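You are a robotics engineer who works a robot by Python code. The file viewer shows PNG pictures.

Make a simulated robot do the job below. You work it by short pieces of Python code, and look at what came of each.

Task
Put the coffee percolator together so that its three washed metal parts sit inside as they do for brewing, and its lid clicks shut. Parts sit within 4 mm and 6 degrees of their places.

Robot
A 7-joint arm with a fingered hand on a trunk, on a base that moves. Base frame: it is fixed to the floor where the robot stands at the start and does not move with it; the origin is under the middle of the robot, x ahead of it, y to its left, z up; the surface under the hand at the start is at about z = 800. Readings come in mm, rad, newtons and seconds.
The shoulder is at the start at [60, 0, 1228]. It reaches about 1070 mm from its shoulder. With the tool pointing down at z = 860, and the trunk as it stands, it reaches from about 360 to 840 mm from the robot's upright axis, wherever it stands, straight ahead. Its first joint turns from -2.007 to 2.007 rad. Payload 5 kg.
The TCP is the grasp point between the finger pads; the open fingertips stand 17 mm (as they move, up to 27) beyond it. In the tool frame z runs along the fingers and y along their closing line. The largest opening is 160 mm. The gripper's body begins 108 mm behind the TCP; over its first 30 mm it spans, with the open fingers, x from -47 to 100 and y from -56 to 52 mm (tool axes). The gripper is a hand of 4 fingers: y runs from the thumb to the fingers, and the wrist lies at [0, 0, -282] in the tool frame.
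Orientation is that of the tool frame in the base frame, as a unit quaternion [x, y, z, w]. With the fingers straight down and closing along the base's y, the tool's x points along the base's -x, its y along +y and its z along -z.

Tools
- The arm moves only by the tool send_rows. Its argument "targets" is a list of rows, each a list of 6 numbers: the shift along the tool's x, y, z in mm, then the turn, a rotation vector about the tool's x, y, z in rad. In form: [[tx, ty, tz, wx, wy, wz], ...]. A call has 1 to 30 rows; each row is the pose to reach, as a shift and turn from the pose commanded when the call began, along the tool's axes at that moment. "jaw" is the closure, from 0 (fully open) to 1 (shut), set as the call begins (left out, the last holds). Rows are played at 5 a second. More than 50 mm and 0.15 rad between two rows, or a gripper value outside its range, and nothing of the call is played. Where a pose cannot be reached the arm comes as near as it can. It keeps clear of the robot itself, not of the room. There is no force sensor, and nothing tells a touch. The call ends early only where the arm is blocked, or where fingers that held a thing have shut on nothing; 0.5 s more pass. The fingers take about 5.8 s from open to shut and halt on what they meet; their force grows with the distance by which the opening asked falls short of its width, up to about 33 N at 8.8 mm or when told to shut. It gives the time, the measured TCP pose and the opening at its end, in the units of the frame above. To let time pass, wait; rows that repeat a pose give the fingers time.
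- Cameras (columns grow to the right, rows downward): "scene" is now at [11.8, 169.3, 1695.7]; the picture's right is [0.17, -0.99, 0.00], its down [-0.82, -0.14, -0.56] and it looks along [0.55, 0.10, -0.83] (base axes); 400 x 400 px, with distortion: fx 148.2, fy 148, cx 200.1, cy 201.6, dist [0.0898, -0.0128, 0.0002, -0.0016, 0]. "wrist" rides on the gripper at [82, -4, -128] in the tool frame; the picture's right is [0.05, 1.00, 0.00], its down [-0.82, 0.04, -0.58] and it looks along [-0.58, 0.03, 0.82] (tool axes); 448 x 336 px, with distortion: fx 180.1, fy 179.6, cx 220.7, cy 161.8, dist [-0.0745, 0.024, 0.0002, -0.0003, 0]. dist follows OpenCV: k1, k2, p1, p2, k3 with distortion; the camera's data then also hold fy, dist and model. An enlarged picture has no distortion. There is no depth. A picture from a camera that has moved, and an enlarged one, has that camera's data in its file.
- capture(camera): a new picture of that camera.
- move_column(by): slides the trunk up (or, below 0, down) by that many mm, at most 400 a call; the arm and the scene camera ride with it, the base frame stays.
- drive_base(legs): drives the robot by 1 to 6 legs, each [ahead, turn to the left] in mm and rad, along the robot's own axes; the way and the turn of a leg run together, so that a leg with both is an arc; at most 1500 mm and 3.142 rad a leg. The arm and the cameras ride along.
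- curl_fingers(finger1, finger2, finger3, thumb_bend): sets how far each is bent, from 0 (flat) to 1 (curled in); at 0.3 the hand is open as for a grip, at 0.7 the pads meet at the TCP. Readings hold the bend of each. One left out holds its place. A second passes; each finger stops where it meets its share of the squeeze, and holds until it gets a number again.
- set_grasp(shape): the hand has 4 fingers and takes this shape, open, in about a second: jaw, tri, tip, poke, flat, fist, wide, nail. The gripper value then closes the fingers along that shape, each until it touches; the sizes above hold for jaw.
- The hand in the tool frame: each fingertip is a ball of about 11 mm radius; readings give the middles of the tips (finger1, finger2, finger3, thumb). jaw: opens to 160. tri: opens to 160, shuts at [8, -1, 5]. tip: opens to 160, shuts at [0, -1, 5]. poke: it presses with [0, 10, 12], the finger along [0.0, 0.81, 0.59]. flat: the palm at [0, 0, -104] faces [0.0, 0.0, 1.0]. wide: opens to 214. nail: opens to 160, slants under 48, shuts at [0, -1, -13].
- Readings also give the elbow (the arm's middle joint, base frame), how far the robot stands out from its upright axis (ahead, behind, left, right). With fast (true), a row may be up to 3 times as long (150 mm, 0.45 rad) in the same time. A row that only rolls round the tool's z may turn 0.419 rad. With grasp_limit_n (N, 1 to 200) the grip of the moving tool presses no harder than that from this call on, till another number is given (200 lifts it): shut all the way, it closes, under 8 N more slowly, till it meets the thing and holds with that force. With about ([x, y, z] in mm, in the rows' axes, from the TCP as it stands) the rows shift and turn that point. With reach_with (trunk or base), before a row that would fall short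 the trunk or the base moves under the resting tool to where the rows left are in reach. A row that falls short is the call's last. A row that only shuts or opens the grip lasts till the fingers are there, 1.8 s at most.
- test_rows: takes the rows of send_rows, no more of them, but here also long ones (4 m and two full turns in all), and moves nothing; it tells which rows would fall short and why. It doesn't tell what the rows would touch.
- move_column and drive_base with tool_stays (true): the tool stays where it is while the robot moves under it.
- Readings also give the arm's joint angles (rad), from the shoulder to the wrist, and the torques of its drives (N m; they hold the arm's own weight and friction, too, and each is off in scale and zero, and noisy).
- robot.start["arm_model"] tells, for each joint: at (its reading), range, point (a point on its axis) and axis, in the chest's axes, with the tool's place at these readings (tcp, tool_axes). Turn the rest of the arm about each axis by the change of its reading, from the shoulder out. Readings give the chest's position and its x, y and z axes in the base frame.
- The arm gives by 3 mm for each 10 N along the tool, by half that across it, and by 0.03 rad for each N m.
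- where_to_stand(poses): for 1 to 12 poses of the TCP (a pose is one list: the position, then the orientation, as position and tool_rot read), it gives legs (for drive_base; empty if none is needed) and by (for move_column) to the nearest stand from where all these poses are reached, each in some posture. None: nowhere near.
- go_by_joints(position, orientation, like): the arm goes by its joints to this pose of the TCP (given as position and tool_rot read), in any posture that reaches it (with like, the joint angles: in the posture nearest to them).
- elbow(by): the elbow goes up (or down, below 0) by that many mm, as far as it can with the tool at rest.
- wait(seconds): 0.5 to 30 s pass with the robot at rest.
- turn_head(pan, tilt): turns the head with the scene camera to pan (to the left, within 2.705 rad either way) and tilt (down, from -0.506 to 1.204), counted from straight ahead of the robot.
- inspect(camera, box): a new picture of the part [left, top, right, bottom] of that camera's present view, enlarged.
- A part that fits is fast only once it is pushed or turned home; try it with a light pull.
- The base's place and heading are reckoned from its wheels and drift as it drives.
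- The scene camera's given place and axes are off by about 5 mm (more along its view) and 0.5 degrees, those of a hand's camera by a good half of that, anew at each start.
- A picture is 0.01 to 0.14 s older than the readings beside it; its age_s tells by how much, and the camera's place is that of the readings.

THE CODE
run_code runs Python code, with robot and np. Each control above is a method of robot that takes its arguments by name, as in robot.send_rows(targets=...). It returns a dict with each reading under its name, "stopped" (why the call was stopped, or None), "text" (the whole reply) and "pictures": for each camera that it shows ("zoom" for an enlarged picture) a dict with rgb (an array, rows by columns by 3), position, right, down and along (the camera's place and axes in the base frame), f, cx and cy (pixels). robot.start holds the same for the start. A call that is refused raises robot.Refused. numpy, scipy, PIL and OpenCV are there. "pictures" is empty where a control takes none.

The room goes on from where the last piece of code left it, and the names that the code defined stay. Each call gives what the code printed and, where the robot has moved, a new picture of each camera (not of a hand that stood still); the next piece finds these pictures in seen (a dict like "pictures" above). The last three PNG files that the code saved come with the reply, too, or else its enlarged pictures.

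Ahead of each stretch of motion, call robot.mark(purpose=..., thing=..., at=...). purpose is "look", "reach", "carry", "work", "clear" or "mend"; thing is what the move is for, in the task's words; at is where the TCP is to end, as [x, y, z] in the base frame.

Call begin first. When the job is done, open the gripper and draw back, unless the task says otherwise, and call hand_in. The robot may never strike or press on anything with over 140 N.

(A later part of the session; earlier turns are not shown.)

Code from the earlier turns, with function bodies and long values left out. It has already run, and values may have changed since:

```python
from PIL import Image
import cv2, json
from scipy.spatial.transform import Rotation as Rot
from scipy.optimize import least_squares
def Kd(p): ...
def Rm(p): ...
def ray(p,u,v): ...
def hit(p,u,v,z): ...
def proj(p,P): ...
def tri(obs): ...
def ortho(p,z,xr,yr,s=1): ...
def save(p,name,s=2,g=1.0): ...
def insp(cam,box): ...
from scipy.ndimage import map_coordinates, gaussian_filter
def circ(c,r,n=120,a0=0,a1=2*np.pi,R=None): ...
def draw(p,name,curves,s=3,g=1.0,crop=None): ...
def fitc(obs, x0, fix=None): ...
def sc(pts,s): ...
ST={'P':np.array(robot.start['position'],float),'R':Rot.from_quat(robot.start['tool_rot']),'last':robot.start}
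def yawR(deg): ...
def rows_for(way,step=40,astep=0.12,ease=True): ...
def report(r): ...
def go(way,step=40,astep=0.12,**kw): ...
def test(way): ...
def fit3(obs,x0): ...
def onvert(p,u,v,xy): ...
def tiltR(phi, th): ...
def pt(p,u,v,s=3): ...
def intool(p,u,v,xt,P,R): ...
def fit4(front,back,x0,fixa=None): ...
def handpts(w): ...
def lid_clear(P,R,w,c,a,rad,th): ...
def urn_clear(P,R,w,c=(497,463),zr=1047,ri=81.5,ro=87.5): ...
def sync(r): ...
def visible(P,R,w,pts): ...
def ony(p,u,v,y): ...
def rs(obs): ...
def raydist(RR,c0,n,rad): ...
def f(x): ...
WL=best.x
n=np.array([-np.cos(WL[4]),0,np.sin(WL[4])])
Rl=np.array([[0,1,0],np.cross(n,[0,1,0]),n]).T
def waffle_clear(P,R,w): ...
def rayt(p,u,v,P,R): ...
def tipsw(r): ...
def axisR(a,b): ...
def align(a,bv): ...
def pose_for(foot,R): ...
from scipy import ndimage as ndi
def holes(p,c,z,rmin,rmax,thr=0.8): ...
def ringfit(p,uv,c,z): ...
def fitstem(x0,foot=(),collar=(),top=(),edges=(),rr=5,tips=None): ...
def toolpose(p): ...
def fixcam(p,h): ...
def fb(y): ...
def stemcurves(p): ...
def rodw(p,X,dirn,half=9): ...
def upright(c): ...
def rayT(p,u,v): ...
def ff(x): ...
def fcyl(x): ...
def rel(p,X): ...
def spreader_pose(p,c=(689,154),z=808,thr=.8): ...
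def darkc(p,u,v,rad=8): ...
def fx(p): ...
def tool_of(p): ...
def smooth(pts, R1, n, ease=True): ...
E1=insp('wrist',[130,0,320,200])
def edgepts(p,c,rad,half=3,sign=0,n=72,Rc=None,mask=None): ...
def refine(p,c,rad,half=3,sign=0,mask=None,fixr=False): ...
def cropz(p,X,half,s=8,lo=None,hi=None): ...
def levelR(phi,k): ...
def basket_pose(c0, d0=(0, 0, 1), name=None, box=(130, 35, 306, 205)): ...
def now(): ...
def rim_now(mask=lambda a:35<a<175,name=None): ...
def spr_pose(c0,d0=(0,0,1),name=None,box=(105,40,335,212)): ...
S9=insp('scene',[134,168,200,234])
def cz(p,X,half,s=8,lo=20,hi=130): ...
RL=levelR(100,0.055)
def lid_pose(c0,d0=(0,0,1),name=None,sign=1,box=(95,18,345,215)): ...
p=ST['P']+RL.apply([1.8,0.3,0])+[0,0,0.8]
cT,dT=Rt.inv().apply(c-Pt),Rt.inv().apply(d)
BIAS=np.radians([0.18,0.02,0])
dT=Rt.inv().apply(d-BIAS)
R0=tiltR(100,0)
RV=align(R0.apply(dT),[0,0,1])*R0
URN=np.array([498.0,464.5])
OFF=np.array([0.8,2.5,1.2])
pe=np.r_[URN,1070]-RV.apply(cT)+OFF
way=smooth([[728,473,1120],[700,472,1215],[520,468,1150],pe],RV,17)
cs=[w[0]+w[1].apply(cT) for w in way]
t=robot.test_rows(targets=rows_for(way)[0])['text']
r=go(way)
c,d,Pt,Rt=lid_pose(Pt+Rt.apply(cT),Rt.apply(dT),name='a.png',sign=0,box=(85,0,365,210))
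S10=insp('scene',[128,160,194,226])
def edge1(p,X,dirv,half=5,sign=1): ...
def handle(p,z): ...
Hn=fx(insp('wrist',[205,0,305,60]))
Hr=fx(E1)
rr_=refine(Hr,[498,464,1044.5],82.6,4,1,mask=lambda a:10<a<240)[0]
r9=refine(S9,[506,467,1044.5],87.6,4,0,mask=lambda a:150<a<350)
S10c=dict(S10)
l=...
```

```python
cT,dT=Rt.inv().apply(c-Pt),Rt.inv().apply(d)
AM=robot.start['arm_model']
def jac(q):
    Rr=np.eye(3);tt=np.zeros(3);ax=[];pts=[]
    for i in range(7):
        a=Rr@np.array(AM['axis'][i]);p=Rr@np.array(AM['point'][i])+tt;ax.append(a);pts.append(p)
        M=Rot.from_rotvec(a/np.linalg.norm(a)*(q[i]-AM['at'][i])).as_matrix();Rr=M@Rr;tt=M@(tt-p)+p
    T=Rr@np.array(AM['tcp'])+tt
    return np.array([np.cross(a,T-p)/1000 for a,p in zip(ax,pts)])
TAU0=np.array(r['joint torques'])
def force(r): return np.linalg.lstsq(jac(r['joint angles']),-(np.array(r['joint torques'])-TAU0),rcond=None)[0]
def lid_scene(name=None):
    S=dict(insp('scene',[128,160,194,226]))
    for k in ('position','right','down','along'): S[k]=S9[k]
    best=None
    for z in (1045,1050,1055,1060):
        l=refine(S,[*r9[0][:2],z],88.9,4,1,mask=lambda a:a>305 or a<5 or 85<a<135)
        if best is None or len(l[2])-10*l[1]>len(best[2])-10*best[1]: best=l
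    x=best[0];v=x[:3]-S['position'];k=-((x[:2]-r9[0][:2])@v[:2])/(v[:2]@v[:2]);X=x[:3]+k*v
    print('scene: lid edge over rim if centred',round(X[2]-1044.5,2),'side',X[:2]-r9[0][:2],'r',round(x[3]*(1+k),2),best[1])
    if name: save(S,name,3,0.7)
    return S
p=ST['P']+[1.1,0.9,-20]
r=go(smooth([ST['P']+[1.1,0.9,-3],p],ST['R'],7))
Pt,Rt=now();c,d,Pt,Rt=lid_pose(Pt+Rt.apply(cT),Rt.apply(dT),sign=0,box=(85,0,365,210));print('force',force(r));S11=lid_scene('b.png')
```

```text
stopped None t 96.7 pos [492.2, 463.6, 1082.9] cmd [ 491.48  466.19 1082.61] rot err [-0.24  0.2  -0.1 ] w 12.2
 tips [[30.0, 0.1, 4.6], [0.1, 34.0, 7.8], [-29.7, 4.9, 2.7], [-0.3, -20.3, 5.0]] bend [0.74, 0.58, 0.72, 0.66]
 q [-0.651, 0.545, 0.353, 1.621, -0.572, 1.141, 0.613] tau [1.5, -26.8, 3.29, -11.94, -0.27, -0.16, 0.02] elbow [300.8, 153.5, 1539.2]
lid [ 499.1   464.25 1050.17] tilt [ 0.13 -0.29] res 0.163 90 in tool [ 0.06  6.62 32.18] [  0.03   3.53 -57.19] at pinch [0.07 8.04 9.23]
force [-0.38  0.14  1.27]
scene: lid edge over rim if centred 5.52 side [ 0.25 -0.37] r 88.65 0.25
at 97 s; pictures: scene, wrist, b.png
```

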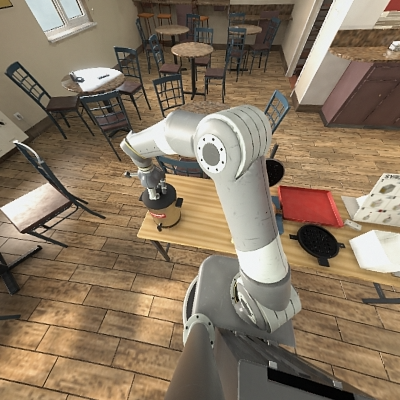

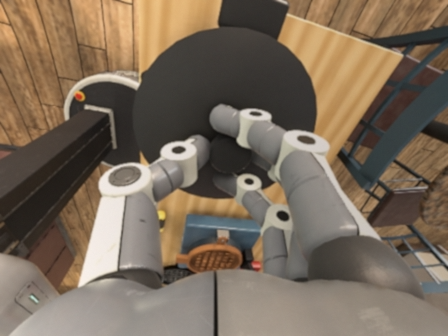

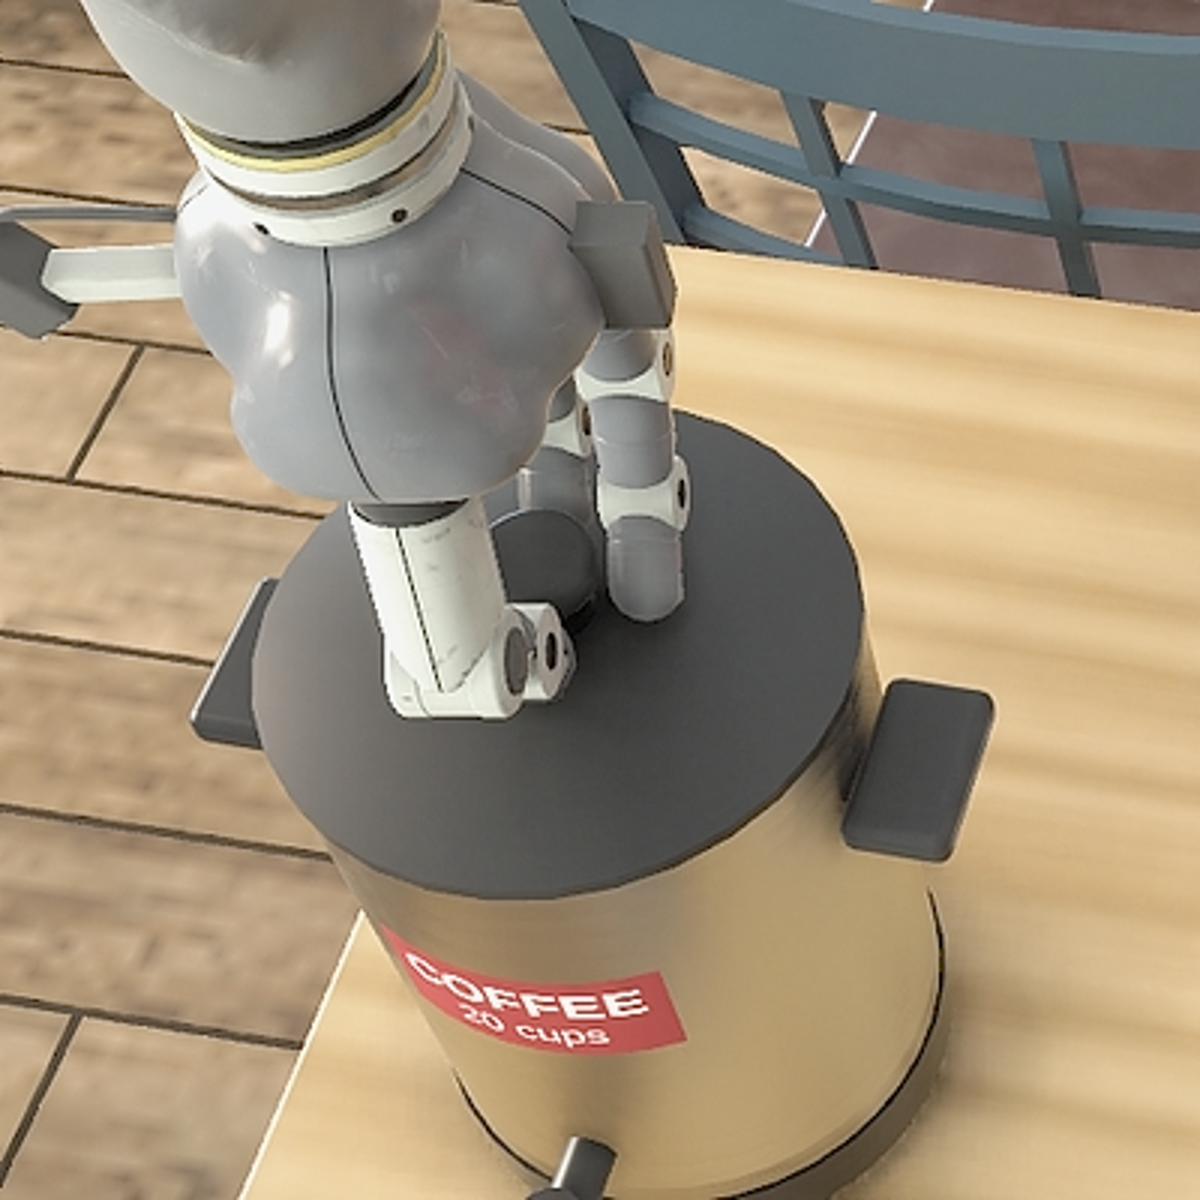

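```python
TAU0=np.array(r['joint torques']);Z_FREE=ST['P'][2]
cT,dT=Rt.inv().apply(c-Pt),Rt.inv().apply(d)
p=ST['P']+[0,0,-11]
robot.mark(purpose='work',thing='percolator lid',at=[float(v) for v in p])
r=go([(p,None,2.2)])
Pt,Rt=now();c,d,Pt,Rt=lid_pose(Pt+Rt.apply(cT),Rt.apply(dT),sign=0,box=(85,0,365,210));print('force',force(r));S12=lid_scene('b.png');print(r['text'])
```

```text
stopped None t 98.1 pos [491.4, 463.5, 1081.1] cmd [ 491.48  466.19 1071.61] rot err [0.06 0.38 0.23] w 12.3
 tips [[30.0, 0.1, 4.6], [0.1, 34.0, 7.8], [-29.9, 4.5, 4.4], [-0.9, -19.0, 3.7]] bend [0.74, 0.58, 0.73, 0.66]
 q [-0.648, 0.55, 0.354, 1.623, -0.567, 1.131, 0.609] tau [1.18, -17.13, 1.77, -8.02, -0.71, -1.5, -0.03] elbow [302.5, 153.3, 1536.4]
lid [ 498.86  464.   1048.83] tilt [ 0.34 -0.17] res 0.147 89 in tool [-0.18  7.35 31.54] [  0.49   3.51 -57.19] at pinch [0.02 8.76 8.58]
force [-3.84 -4.79 18.5 ]
scene: lid edge over rim if centred 5.43 side [-0.57  0.83] r 89.53 0.24
t: 98.1
position: [491.4, 463.5, 1081.1]
tool_rot: [0.641, 0.767, 0.025, 0.013]
gripper_width: 12.3
shape: jaw
bend: [0.74, 0.58, 0.73, 0.66]
fingertips: [[30.0, 0.1, 4.6], [0.1, 34.0, 7.8], [-29.9, 4.5, 4.4], [-0.9, -19.0, 3.7]]
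joint angles: [-0.648, 0.55, 0.354, 1.623, -0.567, 1.131, 0.609]
joint torques: [1.18, -17.13, 1.77, -8.02, -0.71, -1.5, -0.03]
elbow: [302.5, 153.3, 1536.4]
joints allow a turn about the tool's z of: [4.363, -3.84]
trunk travel left (down, up): [-836.0, 154.0]
robot x, y, heading: [62.9, 2.1, 0.005]
stands out: [506.0, 302.0, 565.0, 345.0]
chest position: [60.7, -0.5, 1227.8]
chest axes: [[1.0, 0.0009, 0.0009], [-0.0009, 1.0, 0.001], [-0.0009, -0.001, 1.0]]
head pan, tilt: [0.173, 0.979]
at 98 s; pictures: scene, wrist, b.png
```

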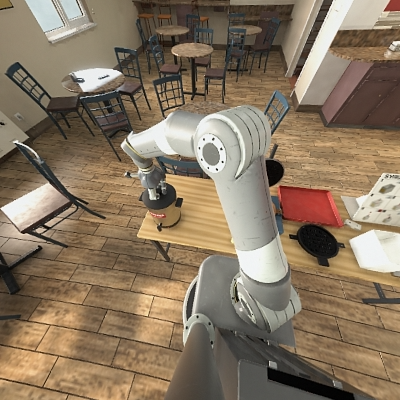

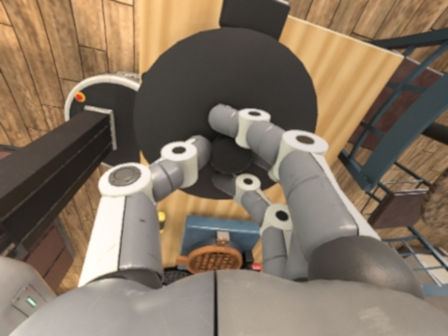

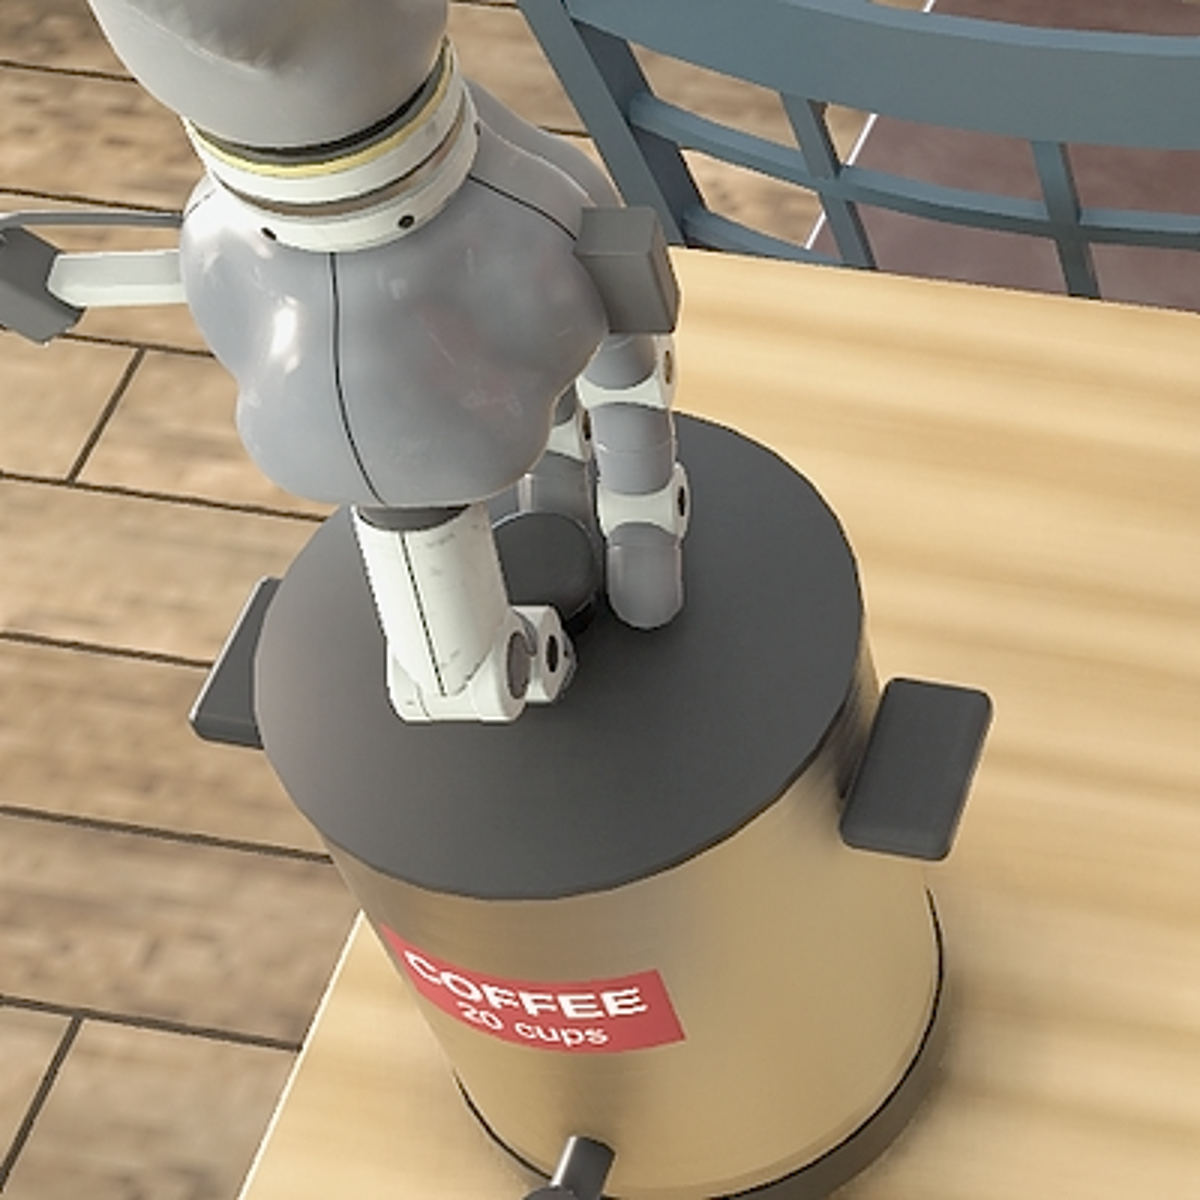

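```python
cT,dT=Rt.inv().apply(c-Pt),Rt.inv().apply(d)
r=go([(ST['P']+[-0.5,-0.7,-8],None,2.7)])
Pt,Rt=now();c,d,Pt,Rt=lid_pose(Pt+Rt.apply(cT),Rt.apply(dT),sign=0,box=(85,0,365,210));print('force',force(r));S13=lid_scene('a.png')
Hp=insp('wrist',[205,0,305,60]);hp=handle(fx(Hp),1015);print('handle',hp,hp[1]-hp[0])
if not r['stopped']:
    cT,dT=Rt.inv().apply(c-Pt),Rt.inv().apply(d)
    p=np.r_[ST['P'][:2],Z_FREE+3.0]
    robot.mark(purpose='work',thing='percolator lid',at=[float(v) for v in p])
    r=go([(p-[0,0,4],None,5),(p,None,2)])
    Pt,Rt=now();c,d,Pt,Rt=lid_pose(Pt+Rt.apply(cT),Rt.apply(dT),sign=0,box=(85,0,365,210));print('force',force(r));S14=lid_scene('b.png')
    Hq=insp('wrist',[205,0,305,60]);hp=handle(fx(Hq),1015);print('handle',hp,hp[1]-hp[0])
```

```text
stopped None t 99.1 pos [488.5, 463.2, 1079.3] cmd [ 490.98  465.49 1063.61] rot err [0.07 0.22 0.23] w 13.5
 tips [[30.0, 0.1, 4.6], [-0.2, 37.0, 7.0], [-30.7, 3.5, 4.0], [-0.5, -16.7, 2.8]] bend [0.74, 0.57, 0.73, 0.66]
 q [-0.651, 0.552, 0.353, 1.625, -0.567, 1.127, 0.614] tau [0.55, -10.43, 0.52, -3.93, -0.58, -2.23, 0.09] elbow [299.4, 152.9, 1538.1]
lid [ 498.17  464.1  1048.48] tilt [ 0.4  -0.17] res 0.138 90 in tool [-0.19  9.82 30.36] [  0.56   3.68 -57.18] at pinch [ 0.04 11.3   7.4 ]
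force [-4.57 -6.16 31.01]
scene: lid edge over rim if centred 6.14 side [ 0.04 -0.05] r 88.01 0.24
handle [469.76 527.88 584.08] 58.120000000000005
stopped None t 100.8 pos [492.1, 462.9, 1085.1] cmd [ 490.98  465.49 1085.61] rot err [-0.14 -0.04  0.06] w 11.0
 tips [[30.0, 0.1, 4.6], [0.3, 34.8, 8.1], [-30.7, 3.5, 4.0], [0.5, -18.6, 4.1]] bend [0.74, 0.58, 0.73, 0.67]
 q [-0.649, 0.534, 0.351, 1.628, -0.569, 1.138, 0.609] tau [0.67, -28.21, 2.6, -12.03, -0.52, -0.28, 0.1] elbow [293.8, 152.0, 1544.5]
lid [ 500.86  463.26 1054.46] tilt [-0.54 -0.18] res 0.126 90 in tool [-0.12  8.84 31.27] [  0.5    2.87 -57.23] at pinch [0.08 9.99 8.3 ]
force [ 0.6   0.89 -2.28]
scene: lid edge over rim if centred 14.17 side [ 1.6  -2.34] r 87.9 0.31
handle [469.8  527.88 584.88] 58.08000000000004
at 101 s; pictures: scene, wrist, a.png, b.png
```

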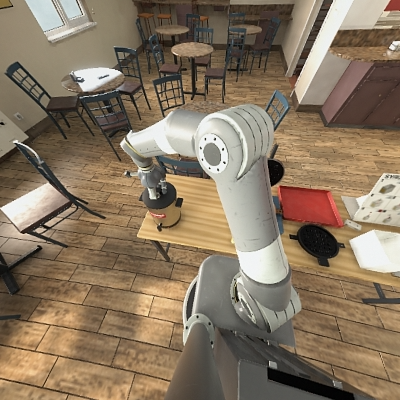

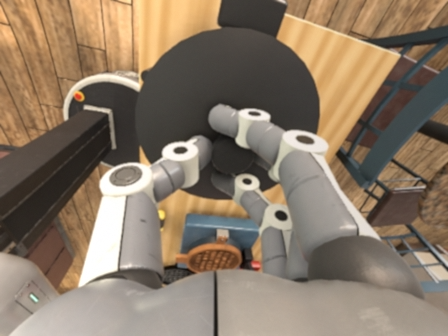

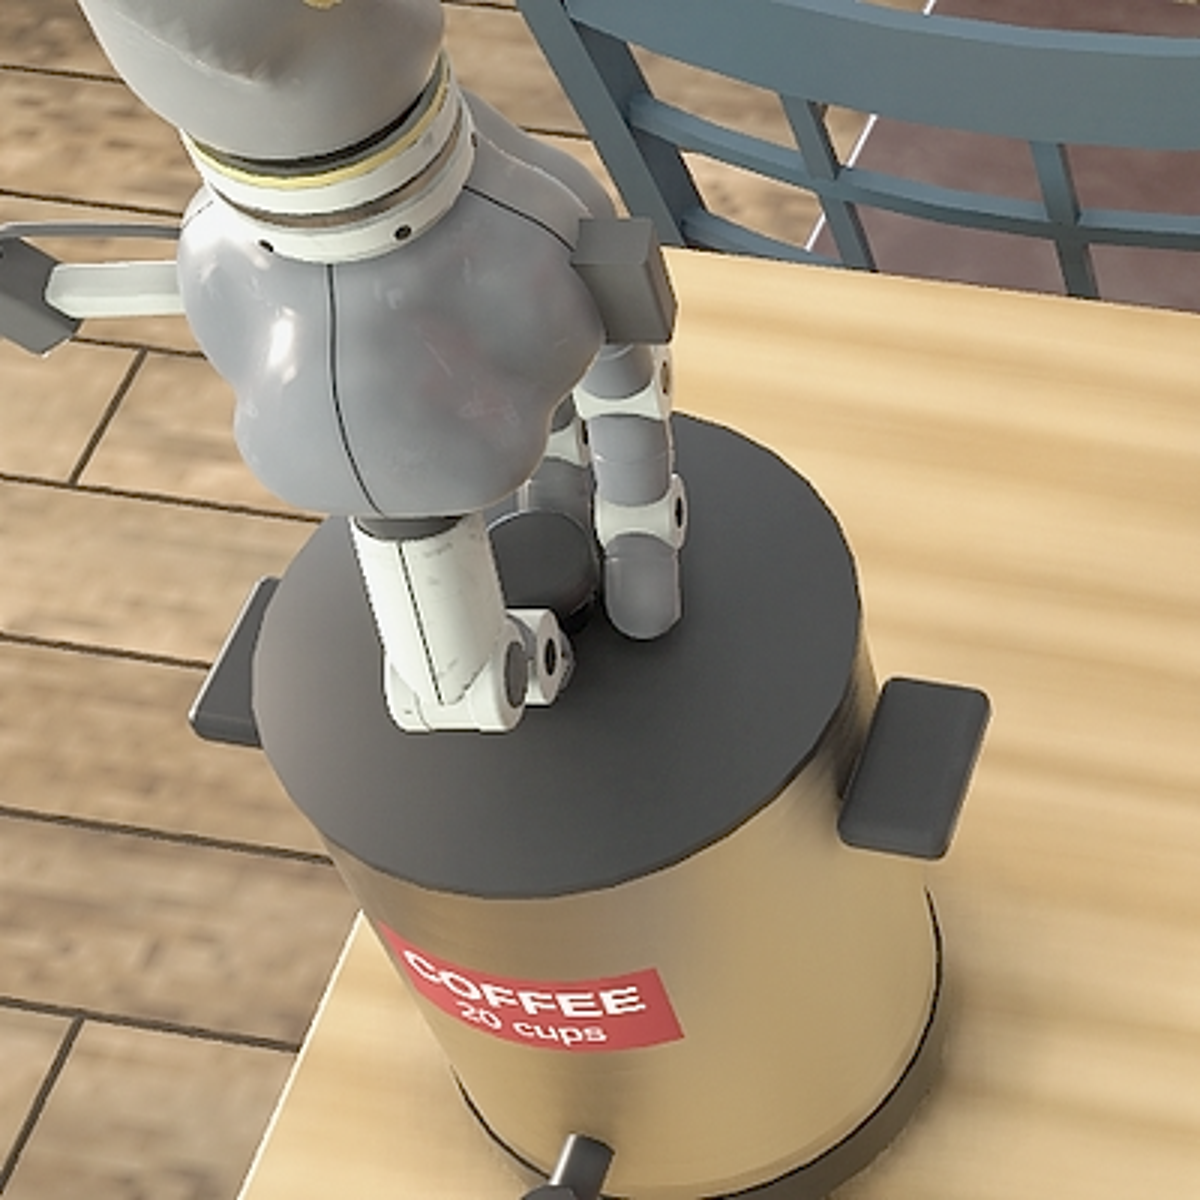

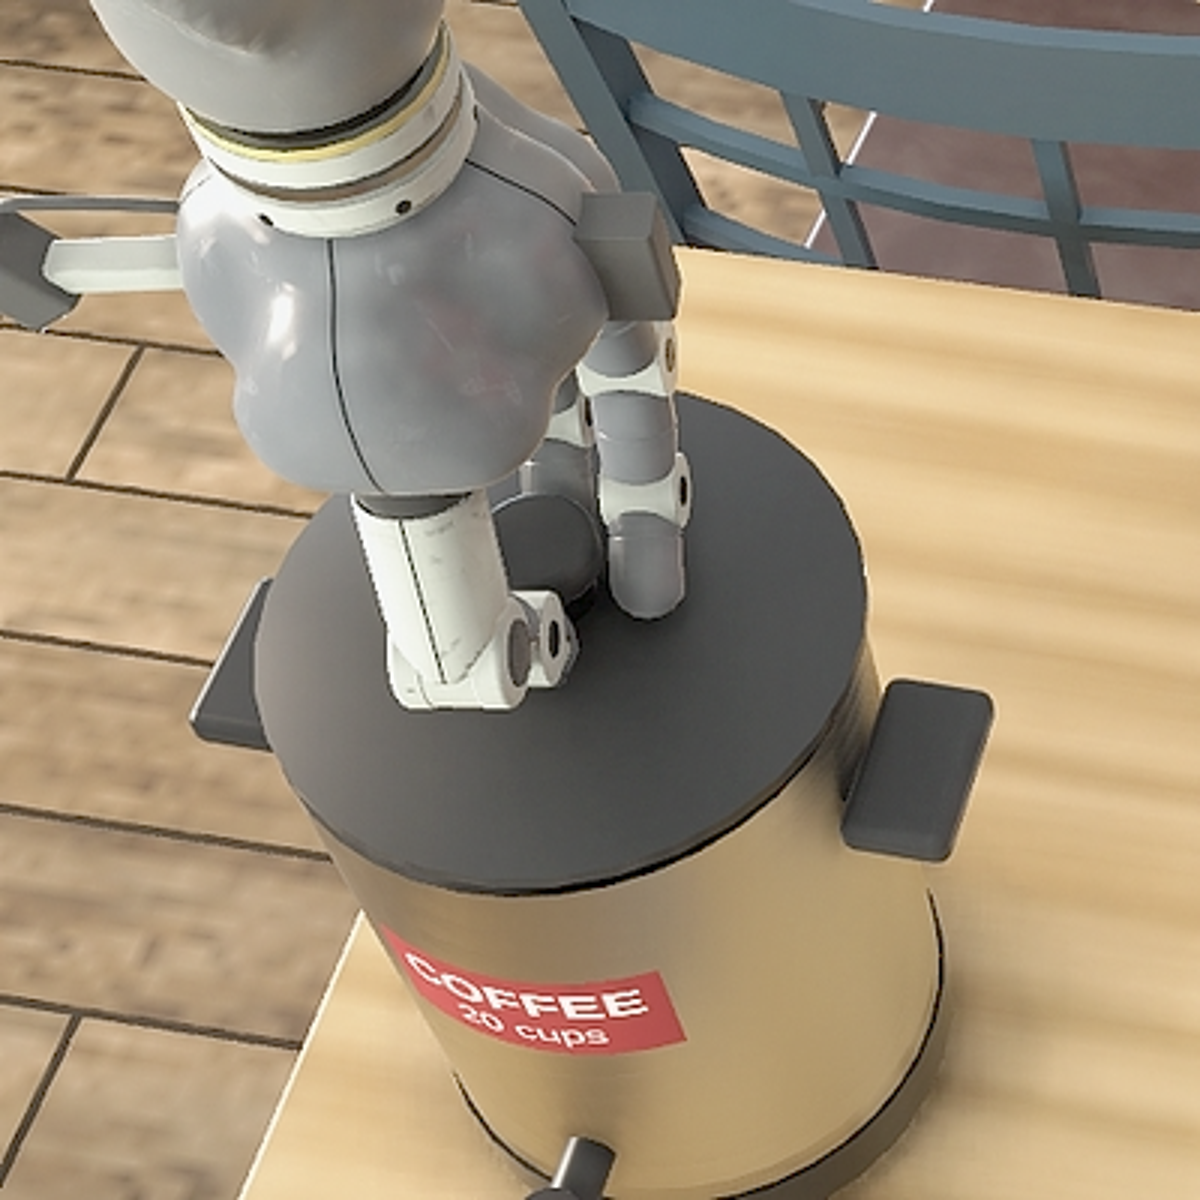

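```python
def crop(p,b,s=7,g=0.55):
    a=(255*(p['rgb'][b[1]:b[3],b[0]:b[2]]/255.)**g).astype(np.uint8);return cv2.resize(a,None,fx=s,fy=s,interpolation=cv2.INTER_CUBIC)
Image.fromarray(np.vstack([crop(S,(100,250,280,305)) for S in (S10,S13,S14)])).save('a.png')
def regshift(S,ref=S10):
    b=(slice(315,355),slice(130,235));g=lambda p:np.ascontiguousarray(p['rgb'][b][...,1].astype(np.float32))
    M=np.eye(2,3,dtype=np.float32);cv2.findTransformECC(g(ref),g(S),M,cv2.MOTION_TRANSLATION);return M[:,2]
def lid_scene2(S,z):
    S=dict(S)
    for k in ('position','right','down','along'): S[k]=S9[k]
    sh=regshift(S);S['cx']+=sh[0];S['cy']+=sh[1]
    x=np.r_[r9[0][:2],z,89.]
    for h in (6,3,2):
        pts=edgepts(S,x[:3],x[3],h,1,240,mask=lambda a:a>315 or a<8 or 82<a<108)
        x,e=fitc([(S,pts)],x,{2:z,3:88.9})
    return x[:2]-r9[0][:2],round(e,2),sh
for nm,S,z in (('above',S10,1070.7),('entered',S11,1051.7),('20N',S12,1050.3),('31N',S13,1050.1),('pulled',S14,1056)):
    print(nm,lid_scene2(S,z))
print('tip',[ (z,np.round(fitc([(S10c,sc([(420,858),(470,866),(520,868),(560,866),(640,848),(700,822),(770,770)],3))],[506,467,z,88.9],{2:z,3:88.9})[0][:2]-r9[0][:2],1)) for z in (1062,1064,1066,1068)])
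```

```text
above (array([-1.63, -1.72]), 0.4, array([-0.,  0.], dtype=float32))
entered (array([1.15, 3.11]), 1.08, array([-0.12,  0.03], dtype=float32))
20N (array([-0.41,  0.37]), 0.46, array([-0.65, -0.47], dtype=float32))
31N (array([-1.76, -1.9 ]), 0.79, array([-1.03, -0.85], dtype=float32))
pulled (array([ 2.64, -1.56]), 0.9, array([-0.35,  0.02], dtype=float32))
tip [(1062, array([-0.5, -2.2])), (1064, array([-1.6, -3.1])), (1066, array([-2.7, -3.9])), (1068, array([-3.8, -4.7]))]
at 101 s; pictures: a.png
```

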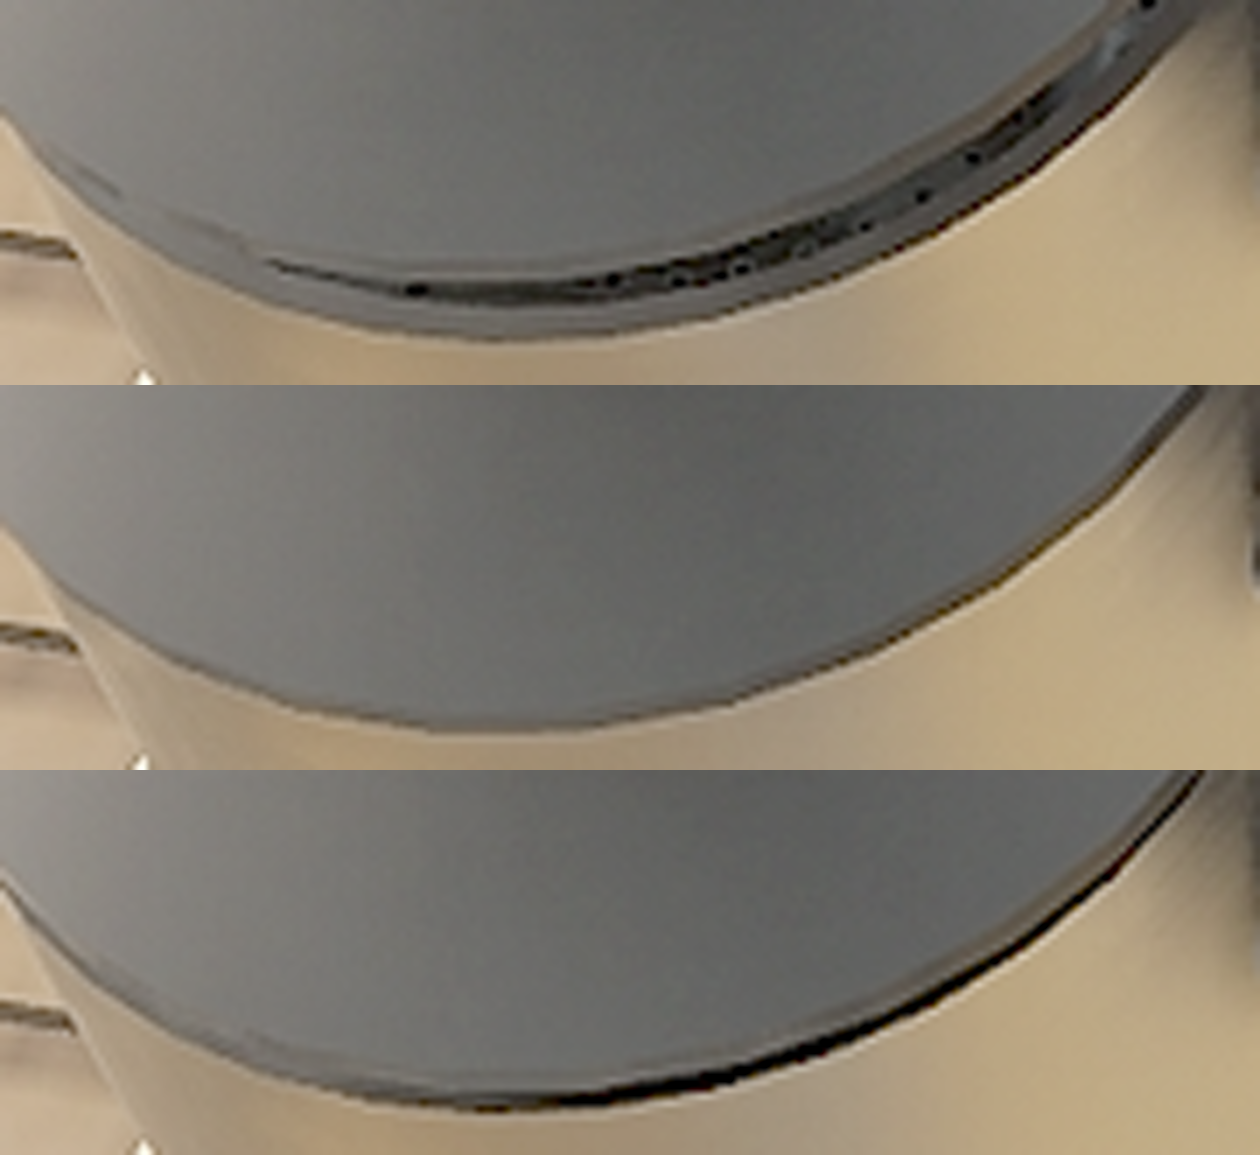

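```python
def prep(S):
    S=dict(S)
    for k in ('position','right','down','along'): S[k]=S9[k]
    sh=regshift(S);S['cx']+=sh[0];S['cy']+=sh[1];return S
def colpts(S,c,rad,mask,half=5):
    g=S['rgb'].astype(float);ch=g[...,0];out=[];t=np.linspace(-half,half,101)
    for a in np.arange(0,360,1.5):
        if not mask(a): continue
        uv=proj(S,np.array(c)+np.outer(rad+t,[np.cos(np.radians(a)),np.sin(np.radians(a)),0]))
        I=map_coordinates(ch,[uv[:,1],uv[:,0]],order=3);Bc=map_coordinates(g[...,2],[uv[:,1],uv[:,0]],order=1)
        if I[-8:].mean()-Bc[-8:].mean()<14 or I[-8:].mean()-I[:8].mean()<30: continue
        i=ndi.gaussian_filter1d(I,4,order=1,mode='nearest').argmax()
        if 8<i<92: out.append(uv[i])
    return np.array(out)
def lidfit_scene(S,z,tk=4.0,Rr=None,name=None):
    S=prep(S);c=np.r_[r9[0][:2],z]
    U=colpts(S,c,89,lambda a:a>312 or a<8 or 65<a<112,6);Lw=colpts(S,c-[0,0,tk],89,lambda a:150<a<270)
    def f(x):
        XU=np.array([hit(S,*q,z) for q in U]);XL=np.array([hit(S,*q,z-tk) for q in Lw]);rad=x[2] if Rr is None else Rr
        return np.r_[np.hypot(*(XU[:,:2]-x[:2]).T)-rad,np.hypot(*(XL[:,:2]-x[:2]).T)-rad]
    s=least_squares(f,[*c[:2],89],loss='cauchy',f_scale=.3);o=s.x[:2]-rimS0[:2];u=(c[:2]-S['position'][:2]);u/=np.linalg.norm(u)
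    return np.round(o,2),'radial',round(o@u,2),'side',round(o@[-u[1],u[0]],2),'r',round(s.x[2],2),round(np.median(abs(s.fun)),2),len(U),len(Lw)
S10p=prep(S10);pts=colpts(S10p,r9[0][:3],87.7,lambda a:150<a<270,3)
print(fitc([(S10p,pts)],r9[0],{2:1044.5}));rimS0=fitc([(S10p,pts)],r9[0],{2:1044.5,3:87.5})[0];print(rimS0, refine(S9,r9[0][:3],82.4,2,1,mask=lambda a:110<a<200 or 290<a<350)[:2])
for nm,S,z in (('entered',S11,1051.7),('20N',S12,1050.3),('31N',S13,1050.1)): print(nm,*lidfit_scene(S,z))
```

```text
(array([ 505.34,  467.58, 1044.5 ,   87.07]), 0.1196512494603794)
[ 505.79  467.75 1044.5    87.5 ] (array([ 506.2 ,  467.68, 1044.5 ,   82.47]), 0.22)
entered [-1.04 -0.58] radial -1.19 side 0.11 r 89.41 0.16 49 65
20N [-0.98 -0.79] radial -1.26 side -0.09 r 89.22 0.17 48 65
31N [-0.99 -0.61] radial -1.16 side 0.06 r 89.01 0.17 44 66
at 101 s; pictures: none, as the robot has not moved
```

```python
o=lidfit_scene(S14,1054.6);print(*o)
cT,dT=Rt.inv().apply(c-Pt),Rt.inv().apply(d)
A=align(d-BIAS,[0,0,1]);A=Rot.from_rotvec(A.as_rotvec()*0.6)
p=ST['P']+np.r_[-o[0],13]+(A.apply(Pt-c)-(Pt-c))
robot.mark(purpose='work',thing='percolator lid',at=[float(v) for v in p])
r=go(smooth([ST['P']+[0,0,6],p],A*ST['R'],4))
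Pt,Rt=now();c,d,Pt,Rt=lid_pose(Pt+Rt.apply(cT),Rt.apply(dT),sign=0,box=(85,0,365,210));print('force',force(r))
hp=handle(fx(insp('wrist',[205,0,305,60])),1015);print('lid - handle, from pressed state',c[:2]-[(hp[0]+hp[1])/2,hp[2]]-[-0.65,-119.98],hp[1]-hp[0])
S15=insp('scene',[128,160,194,226]);save(S15,'a.png',2,0.7)
```

```text
[ 0.63 -1.84] radial -0.53 side -1.87 r 91.14 0.59 57 67
stopped None t 101.9 pos [489.8, 465.7, 1098.3] cmd [ 490.58  467.4  1098.69] rot err [ 0.02 -0.06  0.07] w 10.9
 tips [[30.0, 0.1, 4.6], [0.3, 34.8, 8.1], [-30.7, 3.5, 4.0], [0.5, -18.6, 4.1]] bend [0.74, 0.58, 0.73, 0.67]
 q [-0.651, 0.527, 0.354, 1.606, -0.569, 1.18, 0.588] tau [0.82, -28.11, 3.05, -12.14, -0.3, -0.19, 0.04] elbow [293.5, 145.2, 1542.8]
lid [ 499.24  465.75 1066.35] tilt [-0.19 -0.06] res 0.122 90 in tool [-0.14  8.91 31.31] [  0.46   2.93 -57.22] at pinch [ 0.04 10.09  8.34]
force [ 0.77  0.62 -2.21]
lid - handle, from pressed state [0.25 1.09] 58.08000000000004
at 102 s; pictures: scene, wrist, a.png
```

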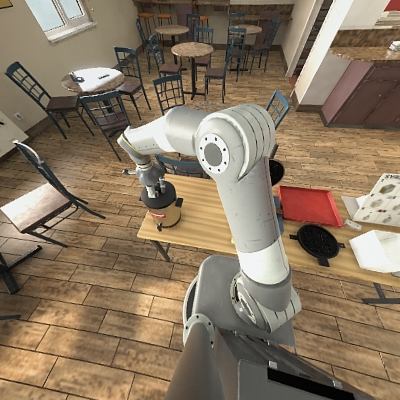

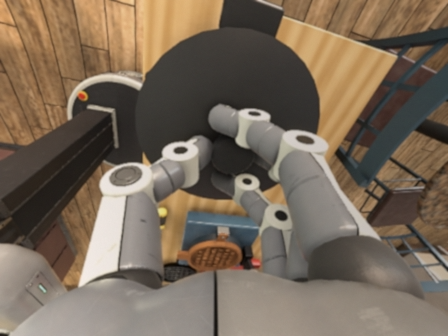

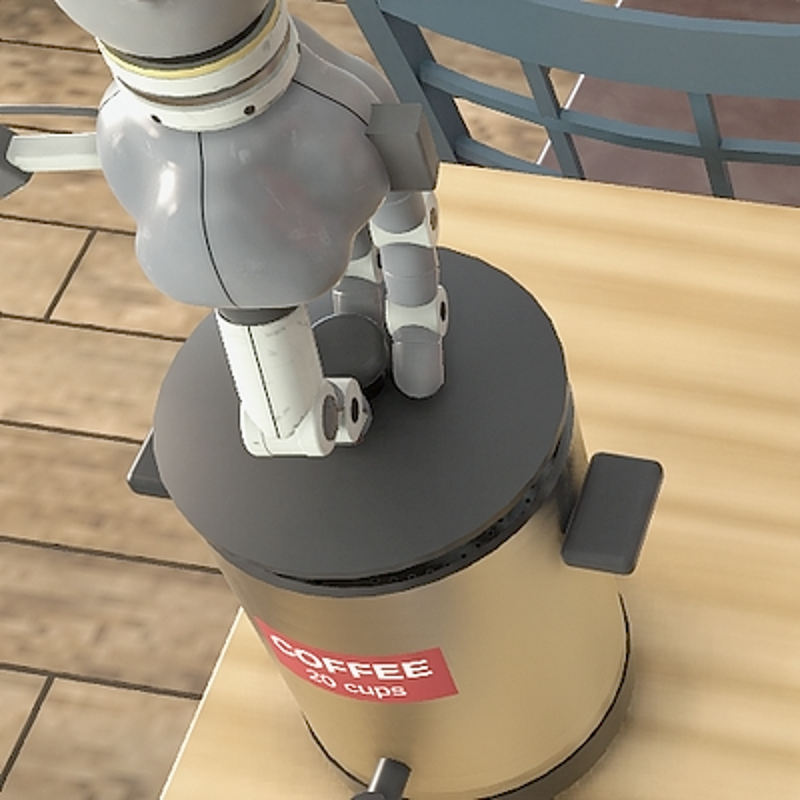

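```python
cT,dT=Rt.inv().apply(c-Pt),Rt.inv().apply(d)
xy=ST['P'][:2]+[-0.6,-1.0]
robot.mark(purpose='work',thing='percolator lid',at=[float(xy[0]),float(xy[1]),1080.0])
r=go([(np.r_[xy,1096],None),(np.r_[xy,1070],None,3.3)])
print('force',force(r))
r=go([(np.r_[xy+[-0.5,-0.6],1057],None,3.3)]+[(np.r_[xy+[-0.5,-0.6],1056.5],None)])
Pt,Rt=now();c,d,Pt,Rt=lid_pose(Pt+Rt.apply(cT),Rt.apply(dT),sign=0,box=(85,0,365,210));print('force',force(r))
hp=handle(fx(insp('wrist',[205,0,305,60])),1015);print('lid - handle, from pressed state',c[:2]-[(hp[0]+hp[1])/2,hp[2]]-[-0.65,-119.98],hp[1]-hp[0])
S16=insp('scene',[128,160,194,226]);save(S16,'a.png',2,0.7);print(*lidfit_scene(S16,1048.6))
```

```text
stopped None t 103.9 pos [489.1, 463.6, 1079.2] cmd [ 489.98  466.4  1070.  ] rot err [ 0.27 -0.12  0.07] w 12.2
 tips [[30.0, 0.1, 4.6], [0.0, 35.5, 7.7], [-30.7, 3.5, 4.0], [-0.1, -17.2, 3.4]] bend [0.74, 0.57, 0.73, 0.67]
 q [-0.653, 0.548, 0.349, 1.628, -0.562, 1.126, 0.614] tau [-0.47, -15.28, 2.53, -6.9, -0.01, -1.17, 0.05] elbow [299.3, 157.0, 1538.5]
force [-1.9  -6.04 21.51]
stopped None t 105.1 pos [487.2, 463.0, 1078.7] cmd [ 489.48  465.8  1056.5 ] rot err [ 0.37 -0.36  0.07] w 14.7
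 tips [[30.0, 0.1, 4.6], [-0.3, 37.2, 6.1], [-30.7, 3.5, 4.0], [-1.0, -15.4, 1.6]] bend [0.74, 0.56, 0.73, 0.66]
 q [-0.658, 0.55, 0.347, 1.63, -0.564, 1.117, 0.623] tau [0.46, -1.96, -0.12, -0.36, -0.36, -2.43, -0.02] elbow [298.1, 154.9, 1538.5]
lid [ 498.32  463.11 1049.92] tilt [ 0.15 -0.11] res 0.14 90 in tool [-0.35 11.24 29.58] [  0.62   3.72 -57.18] at pinch [-0.1  12.73  6.63]
force [-6.42 -9.25 46.27]
lid - handle, from pressed state [-0.45  0.61] 58.3599999999999
[-0.11  0.03] radial -0.08 side 0.09 r 89.06 0.14 39 65
at 105 s; pictures: scene, wrist, a.png
```

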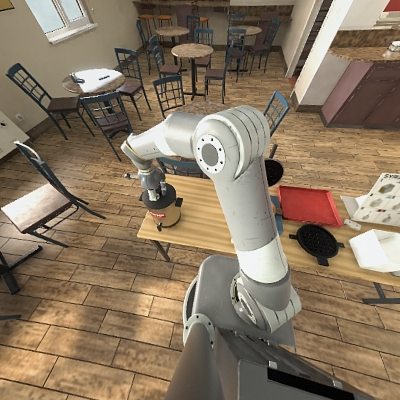

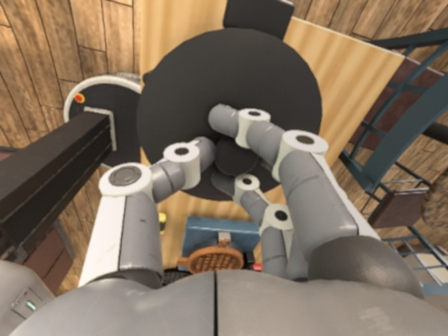

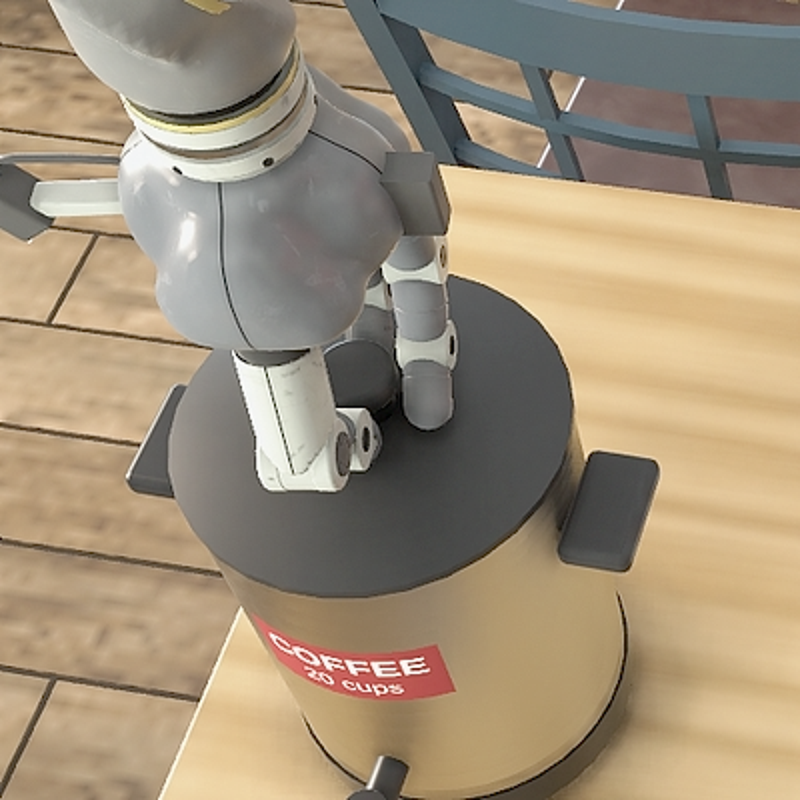

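```python
def lidshift(S,ref):
    b=(slice(135,215),slice(232,292));g=lambda p:np.ascontiguousarray(np.clip(p['rgb'][b][...,0].astype(np.float32),60,150))
    M=np.eye(2,3,dtype=np.float32);cv2.findTransformECC(g(ref),g(S),M,cv2.MOTION_TRANSLATION);return M[:,2]-(regshift(S)-regshift(ref))
def state():
    global c,d,Pt,Rt
    cT,dT=Rt.inv().apply(c-Pt),Rt.inv().apply(d)
    Pt,Rt=now();c,d,Pt,Rt=lid_pose(Pt+Rt.apply(cT),Rt.apply(dT),sign=0,box=(85,0,365,210));print('force',force(r))
    S=insp('scene',[128,160,194,226]);print(*lidfit_scene(S,1048.6),'| px shift of lid against urn',lidshift(S,S16));return S
for nm,S in dict(entered=S11,p20=S12,p31=S13,pulled=S14).items(): print(nm,lidshift(S,S16))
xy=np.array([489.2,466.2])
r=go([(np.r_[xy,1076],None,6),(np.r_[xy,1079.5],None,1.8)]);S17=state()
r=go([(np.r_[xy,1082],None,1.25)]);S18=state();save(S18,'a.png',2,0.7)
```

```text
entered [-0.07 -1.53]
p20 [ 0.34 -0.43]
p31 [ 0.03 -0.17]
pulled [ 1.2 -7.3]
stopped None t 106.5 pos [489.4, 463.0, 1080.2] cmd [ 489.2  466.2 1079.5] rot err [0.01 0.1  0.07] w 11.7
 tips [[30.0, 0.1, 4.6], [-0.2, 36.2, 8.5], [-30.7, 3.5, 4.0], [0.2, -17.0, 3.4]] bend [0.74, 0.57, 0.73, 0.67]
 q [-0.654, 0.545, 0.347, 1.627, -0.56, 1.136, 0.609] tau [-0.04, -28.24, 3.79, -12.67, -0.18, -0.56, 0.03] elbow [297.5, 155.8, 1535.7]
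lid [ 498.12  464.45 1049.52] tilt [ 0.44 -0.1 ] res 0.14 90 in tool [-0.25  9.71 30.97] [  0.34   3.31 -57.2 ] at pinch [-0.12 11.04  8.01]
force [ 0.87 -1.36 -2.14]
[0.36 0.09] radial 0.34 side -0.13 r 89.65 0.15 43 64 | px shift of lid against urn [ 0.47 -0.76]
stopped None t 107.1 pos [489.6, 463.0, 1080.7] cmd [ 489.2  466.2 1082. ] rot err [-0.07  0.01  0.07] w 11.3
 tips [[30.0, 0.1, 4.6], [-0.2, 36.2, 8.5], [-30.7, 3.5, 4.0], [0.2, -17.0, 3.4]] bend [0.74, 0.57, 0.73, 0.67]
 q [-0.654, 0.541, 0.347, 1.628, -0.562, 1.136, 0.609] tau [0.54, -29.92, 3.66, -13.97, -0.21, -0.33, -0.02] elbow [297.5, 155.8, 1535.7]
lid [ 498.21  464.38 1049.43] tilt [ 0.64 -0.16] res 0.141 90 in tool [-0.19  9.52 31.61] [  0.22   3.57 -57.19] at pinch [-0.1  10.95  8.65]
force [ 0.35 -0.82 -5.26]
[0.33 0.06] radial 0.31 side -0.14 r 89.68 0.18 43 64 | px shift of lid against urn [ 0.59 -0.72]
at 107 s; pictures: scene, wrist, a.png
```

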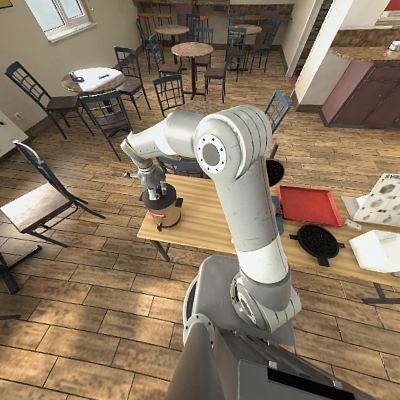

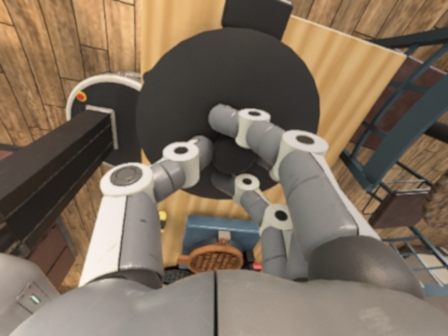

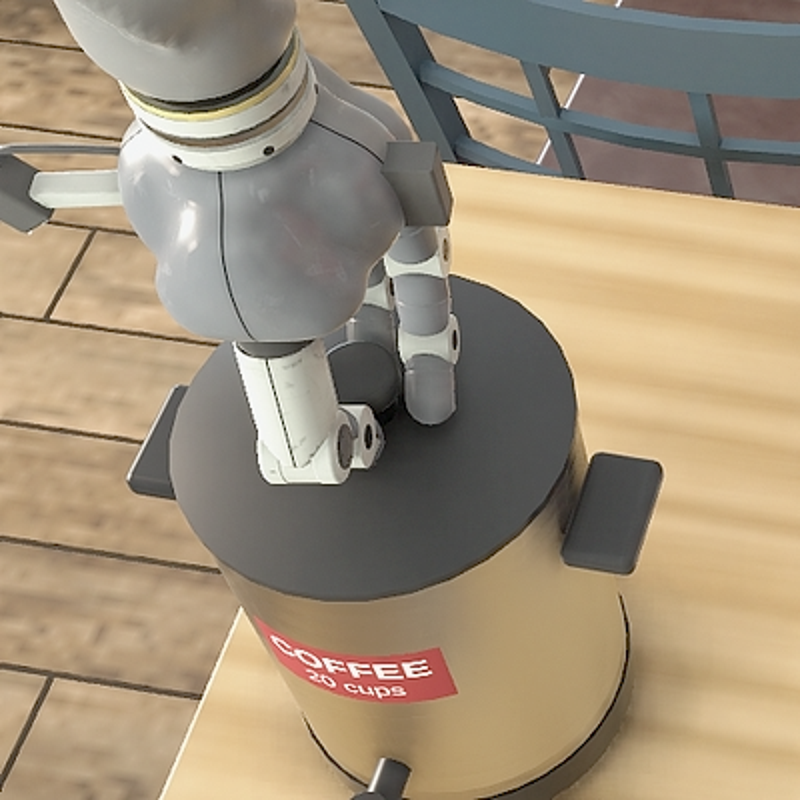

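```python
robot.mark(purpose='clear',thing='percolator lid',at=[495,465,1190])
ydir=ST['R'].apply([0,1,0]);ydir[2]=0
p0_=np.r_[xy,1080.5]
r=go([(p0_,None)]*6+[(p0_+ydir*7+[0,0,3],None,1.2)],jaw=0.6)
S19=state();print(tipsw(r)-c)
```

```text
stopped None t 110.0 pos [497.7, 466.0, 1082.2] cmd [ 496.08  467.41 1083.5 ] rot err [0.09 0.02 0.23] w 63.4
 tips [[30.2, 41.8, 6.4], [-0.9, 42.7, 6.7], [-30.2, 41.4, 6.0], [-0.6, -44.3, 3.6]] bend [0.54, 0.54, 0.54, 0.54]
 q [-0.651, 0.553, 0.344, 1.604, -0.565, 1.148, 0.593] tau [1.61, -27.81, 2.95, -11.71, -0.19, -0.26, 0.0] elbow [302.2, 152.5, 1538.8]
lid [ 498.36  463.36 1049.2 ] tilt [ 0.37 -0.19] res 0.123 98 in tool [-0.58  1.15 32.88] [  0.27   3.45 -57.2 ] at pinch [-0.47  2.53  9.92]
force [ 0.54  1.36 -1.76]
[0.32 0.06] radial 0.3 side -0.13 r 89.63 0.15 42 64 | px shift of lid against urn [ 0.56 -0.67]
[[ 35.38  39.88  29.17]
 [ 41.81   9.44  28.58]
 [ 45.7  -19.63  28.89]
 [-43.9   -5.72  27.03]]
at 110 s; pictures: scene, wrist, 289_zoom.png, 290_zoom.png
```

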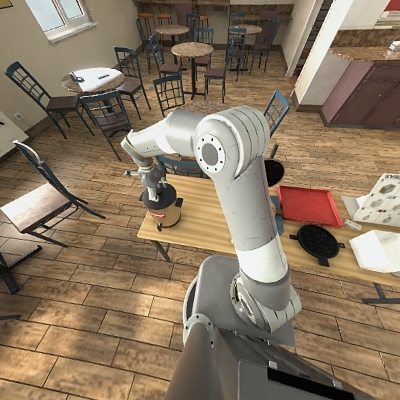

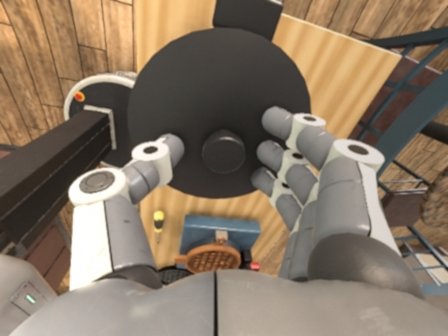

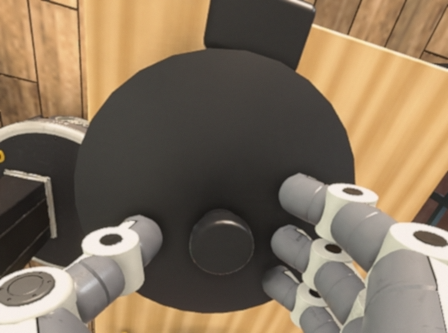

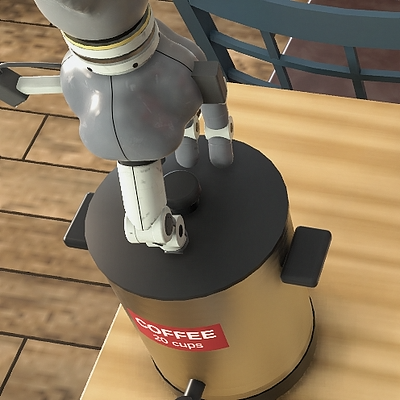

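```python
p=np.array([485,445,1210.])
robot.mark(purpose='clear',thing='coffee percolator',at=[float(v) for v in p])
r=go(smooth([ST['P']+[0,0,80],p],tiltR(100,0),9),jaw=0.2)
S20=insp('scene',[128,160,194,226]);print(*lidfit_scene(S20,1048.6),lidshift(S20,S16));save(S20,'a.png',2,0.8)
S21=insp('scene',[135,110,345,280]);cv=[circ(WL[:3],WL[3],R=Rl)]
save(S21,'b.png',3,0.9)
Wf=fx(insp('wrist',[160,195,290,292]));draw(Wf,'c.png',[circ(WL[:3],WL[3],R=Rl),circ(WL[:3]-n*WL[5],WL[3],R=Rl)],2,0.8)
```

```text
stopped None t 112.1 pos [483.2, 443.3, 1209.9] cmd [ 485.  445. 1210.] rot err [ 0.04 -0.48  0.07] w 128.0
 tips [[29.5, 74.2, 6.5], [0.2, 75.2, 6.9], [-29.5, 74.1, 6.6], [-0.3, -77.1, 4.6]] bend [0.38, 0.38, 0.38, 0.38]
 q [-0.621, 0.405, 0.356, 1.487, -0.588, 1.511, 0.379] tau [0.77, -24.63, 2.64, -12.81, -0.35, 0.03, -0.02] elbow [265.3, 121.0, 1567.1]
[0.37 0.09] radial 0.36 side -0.14 r 89.68 0.17 44 63 [ 0.51 -0.66]
at 112 s; pictures: scene, wrist, a.png, b.png, c.png
```

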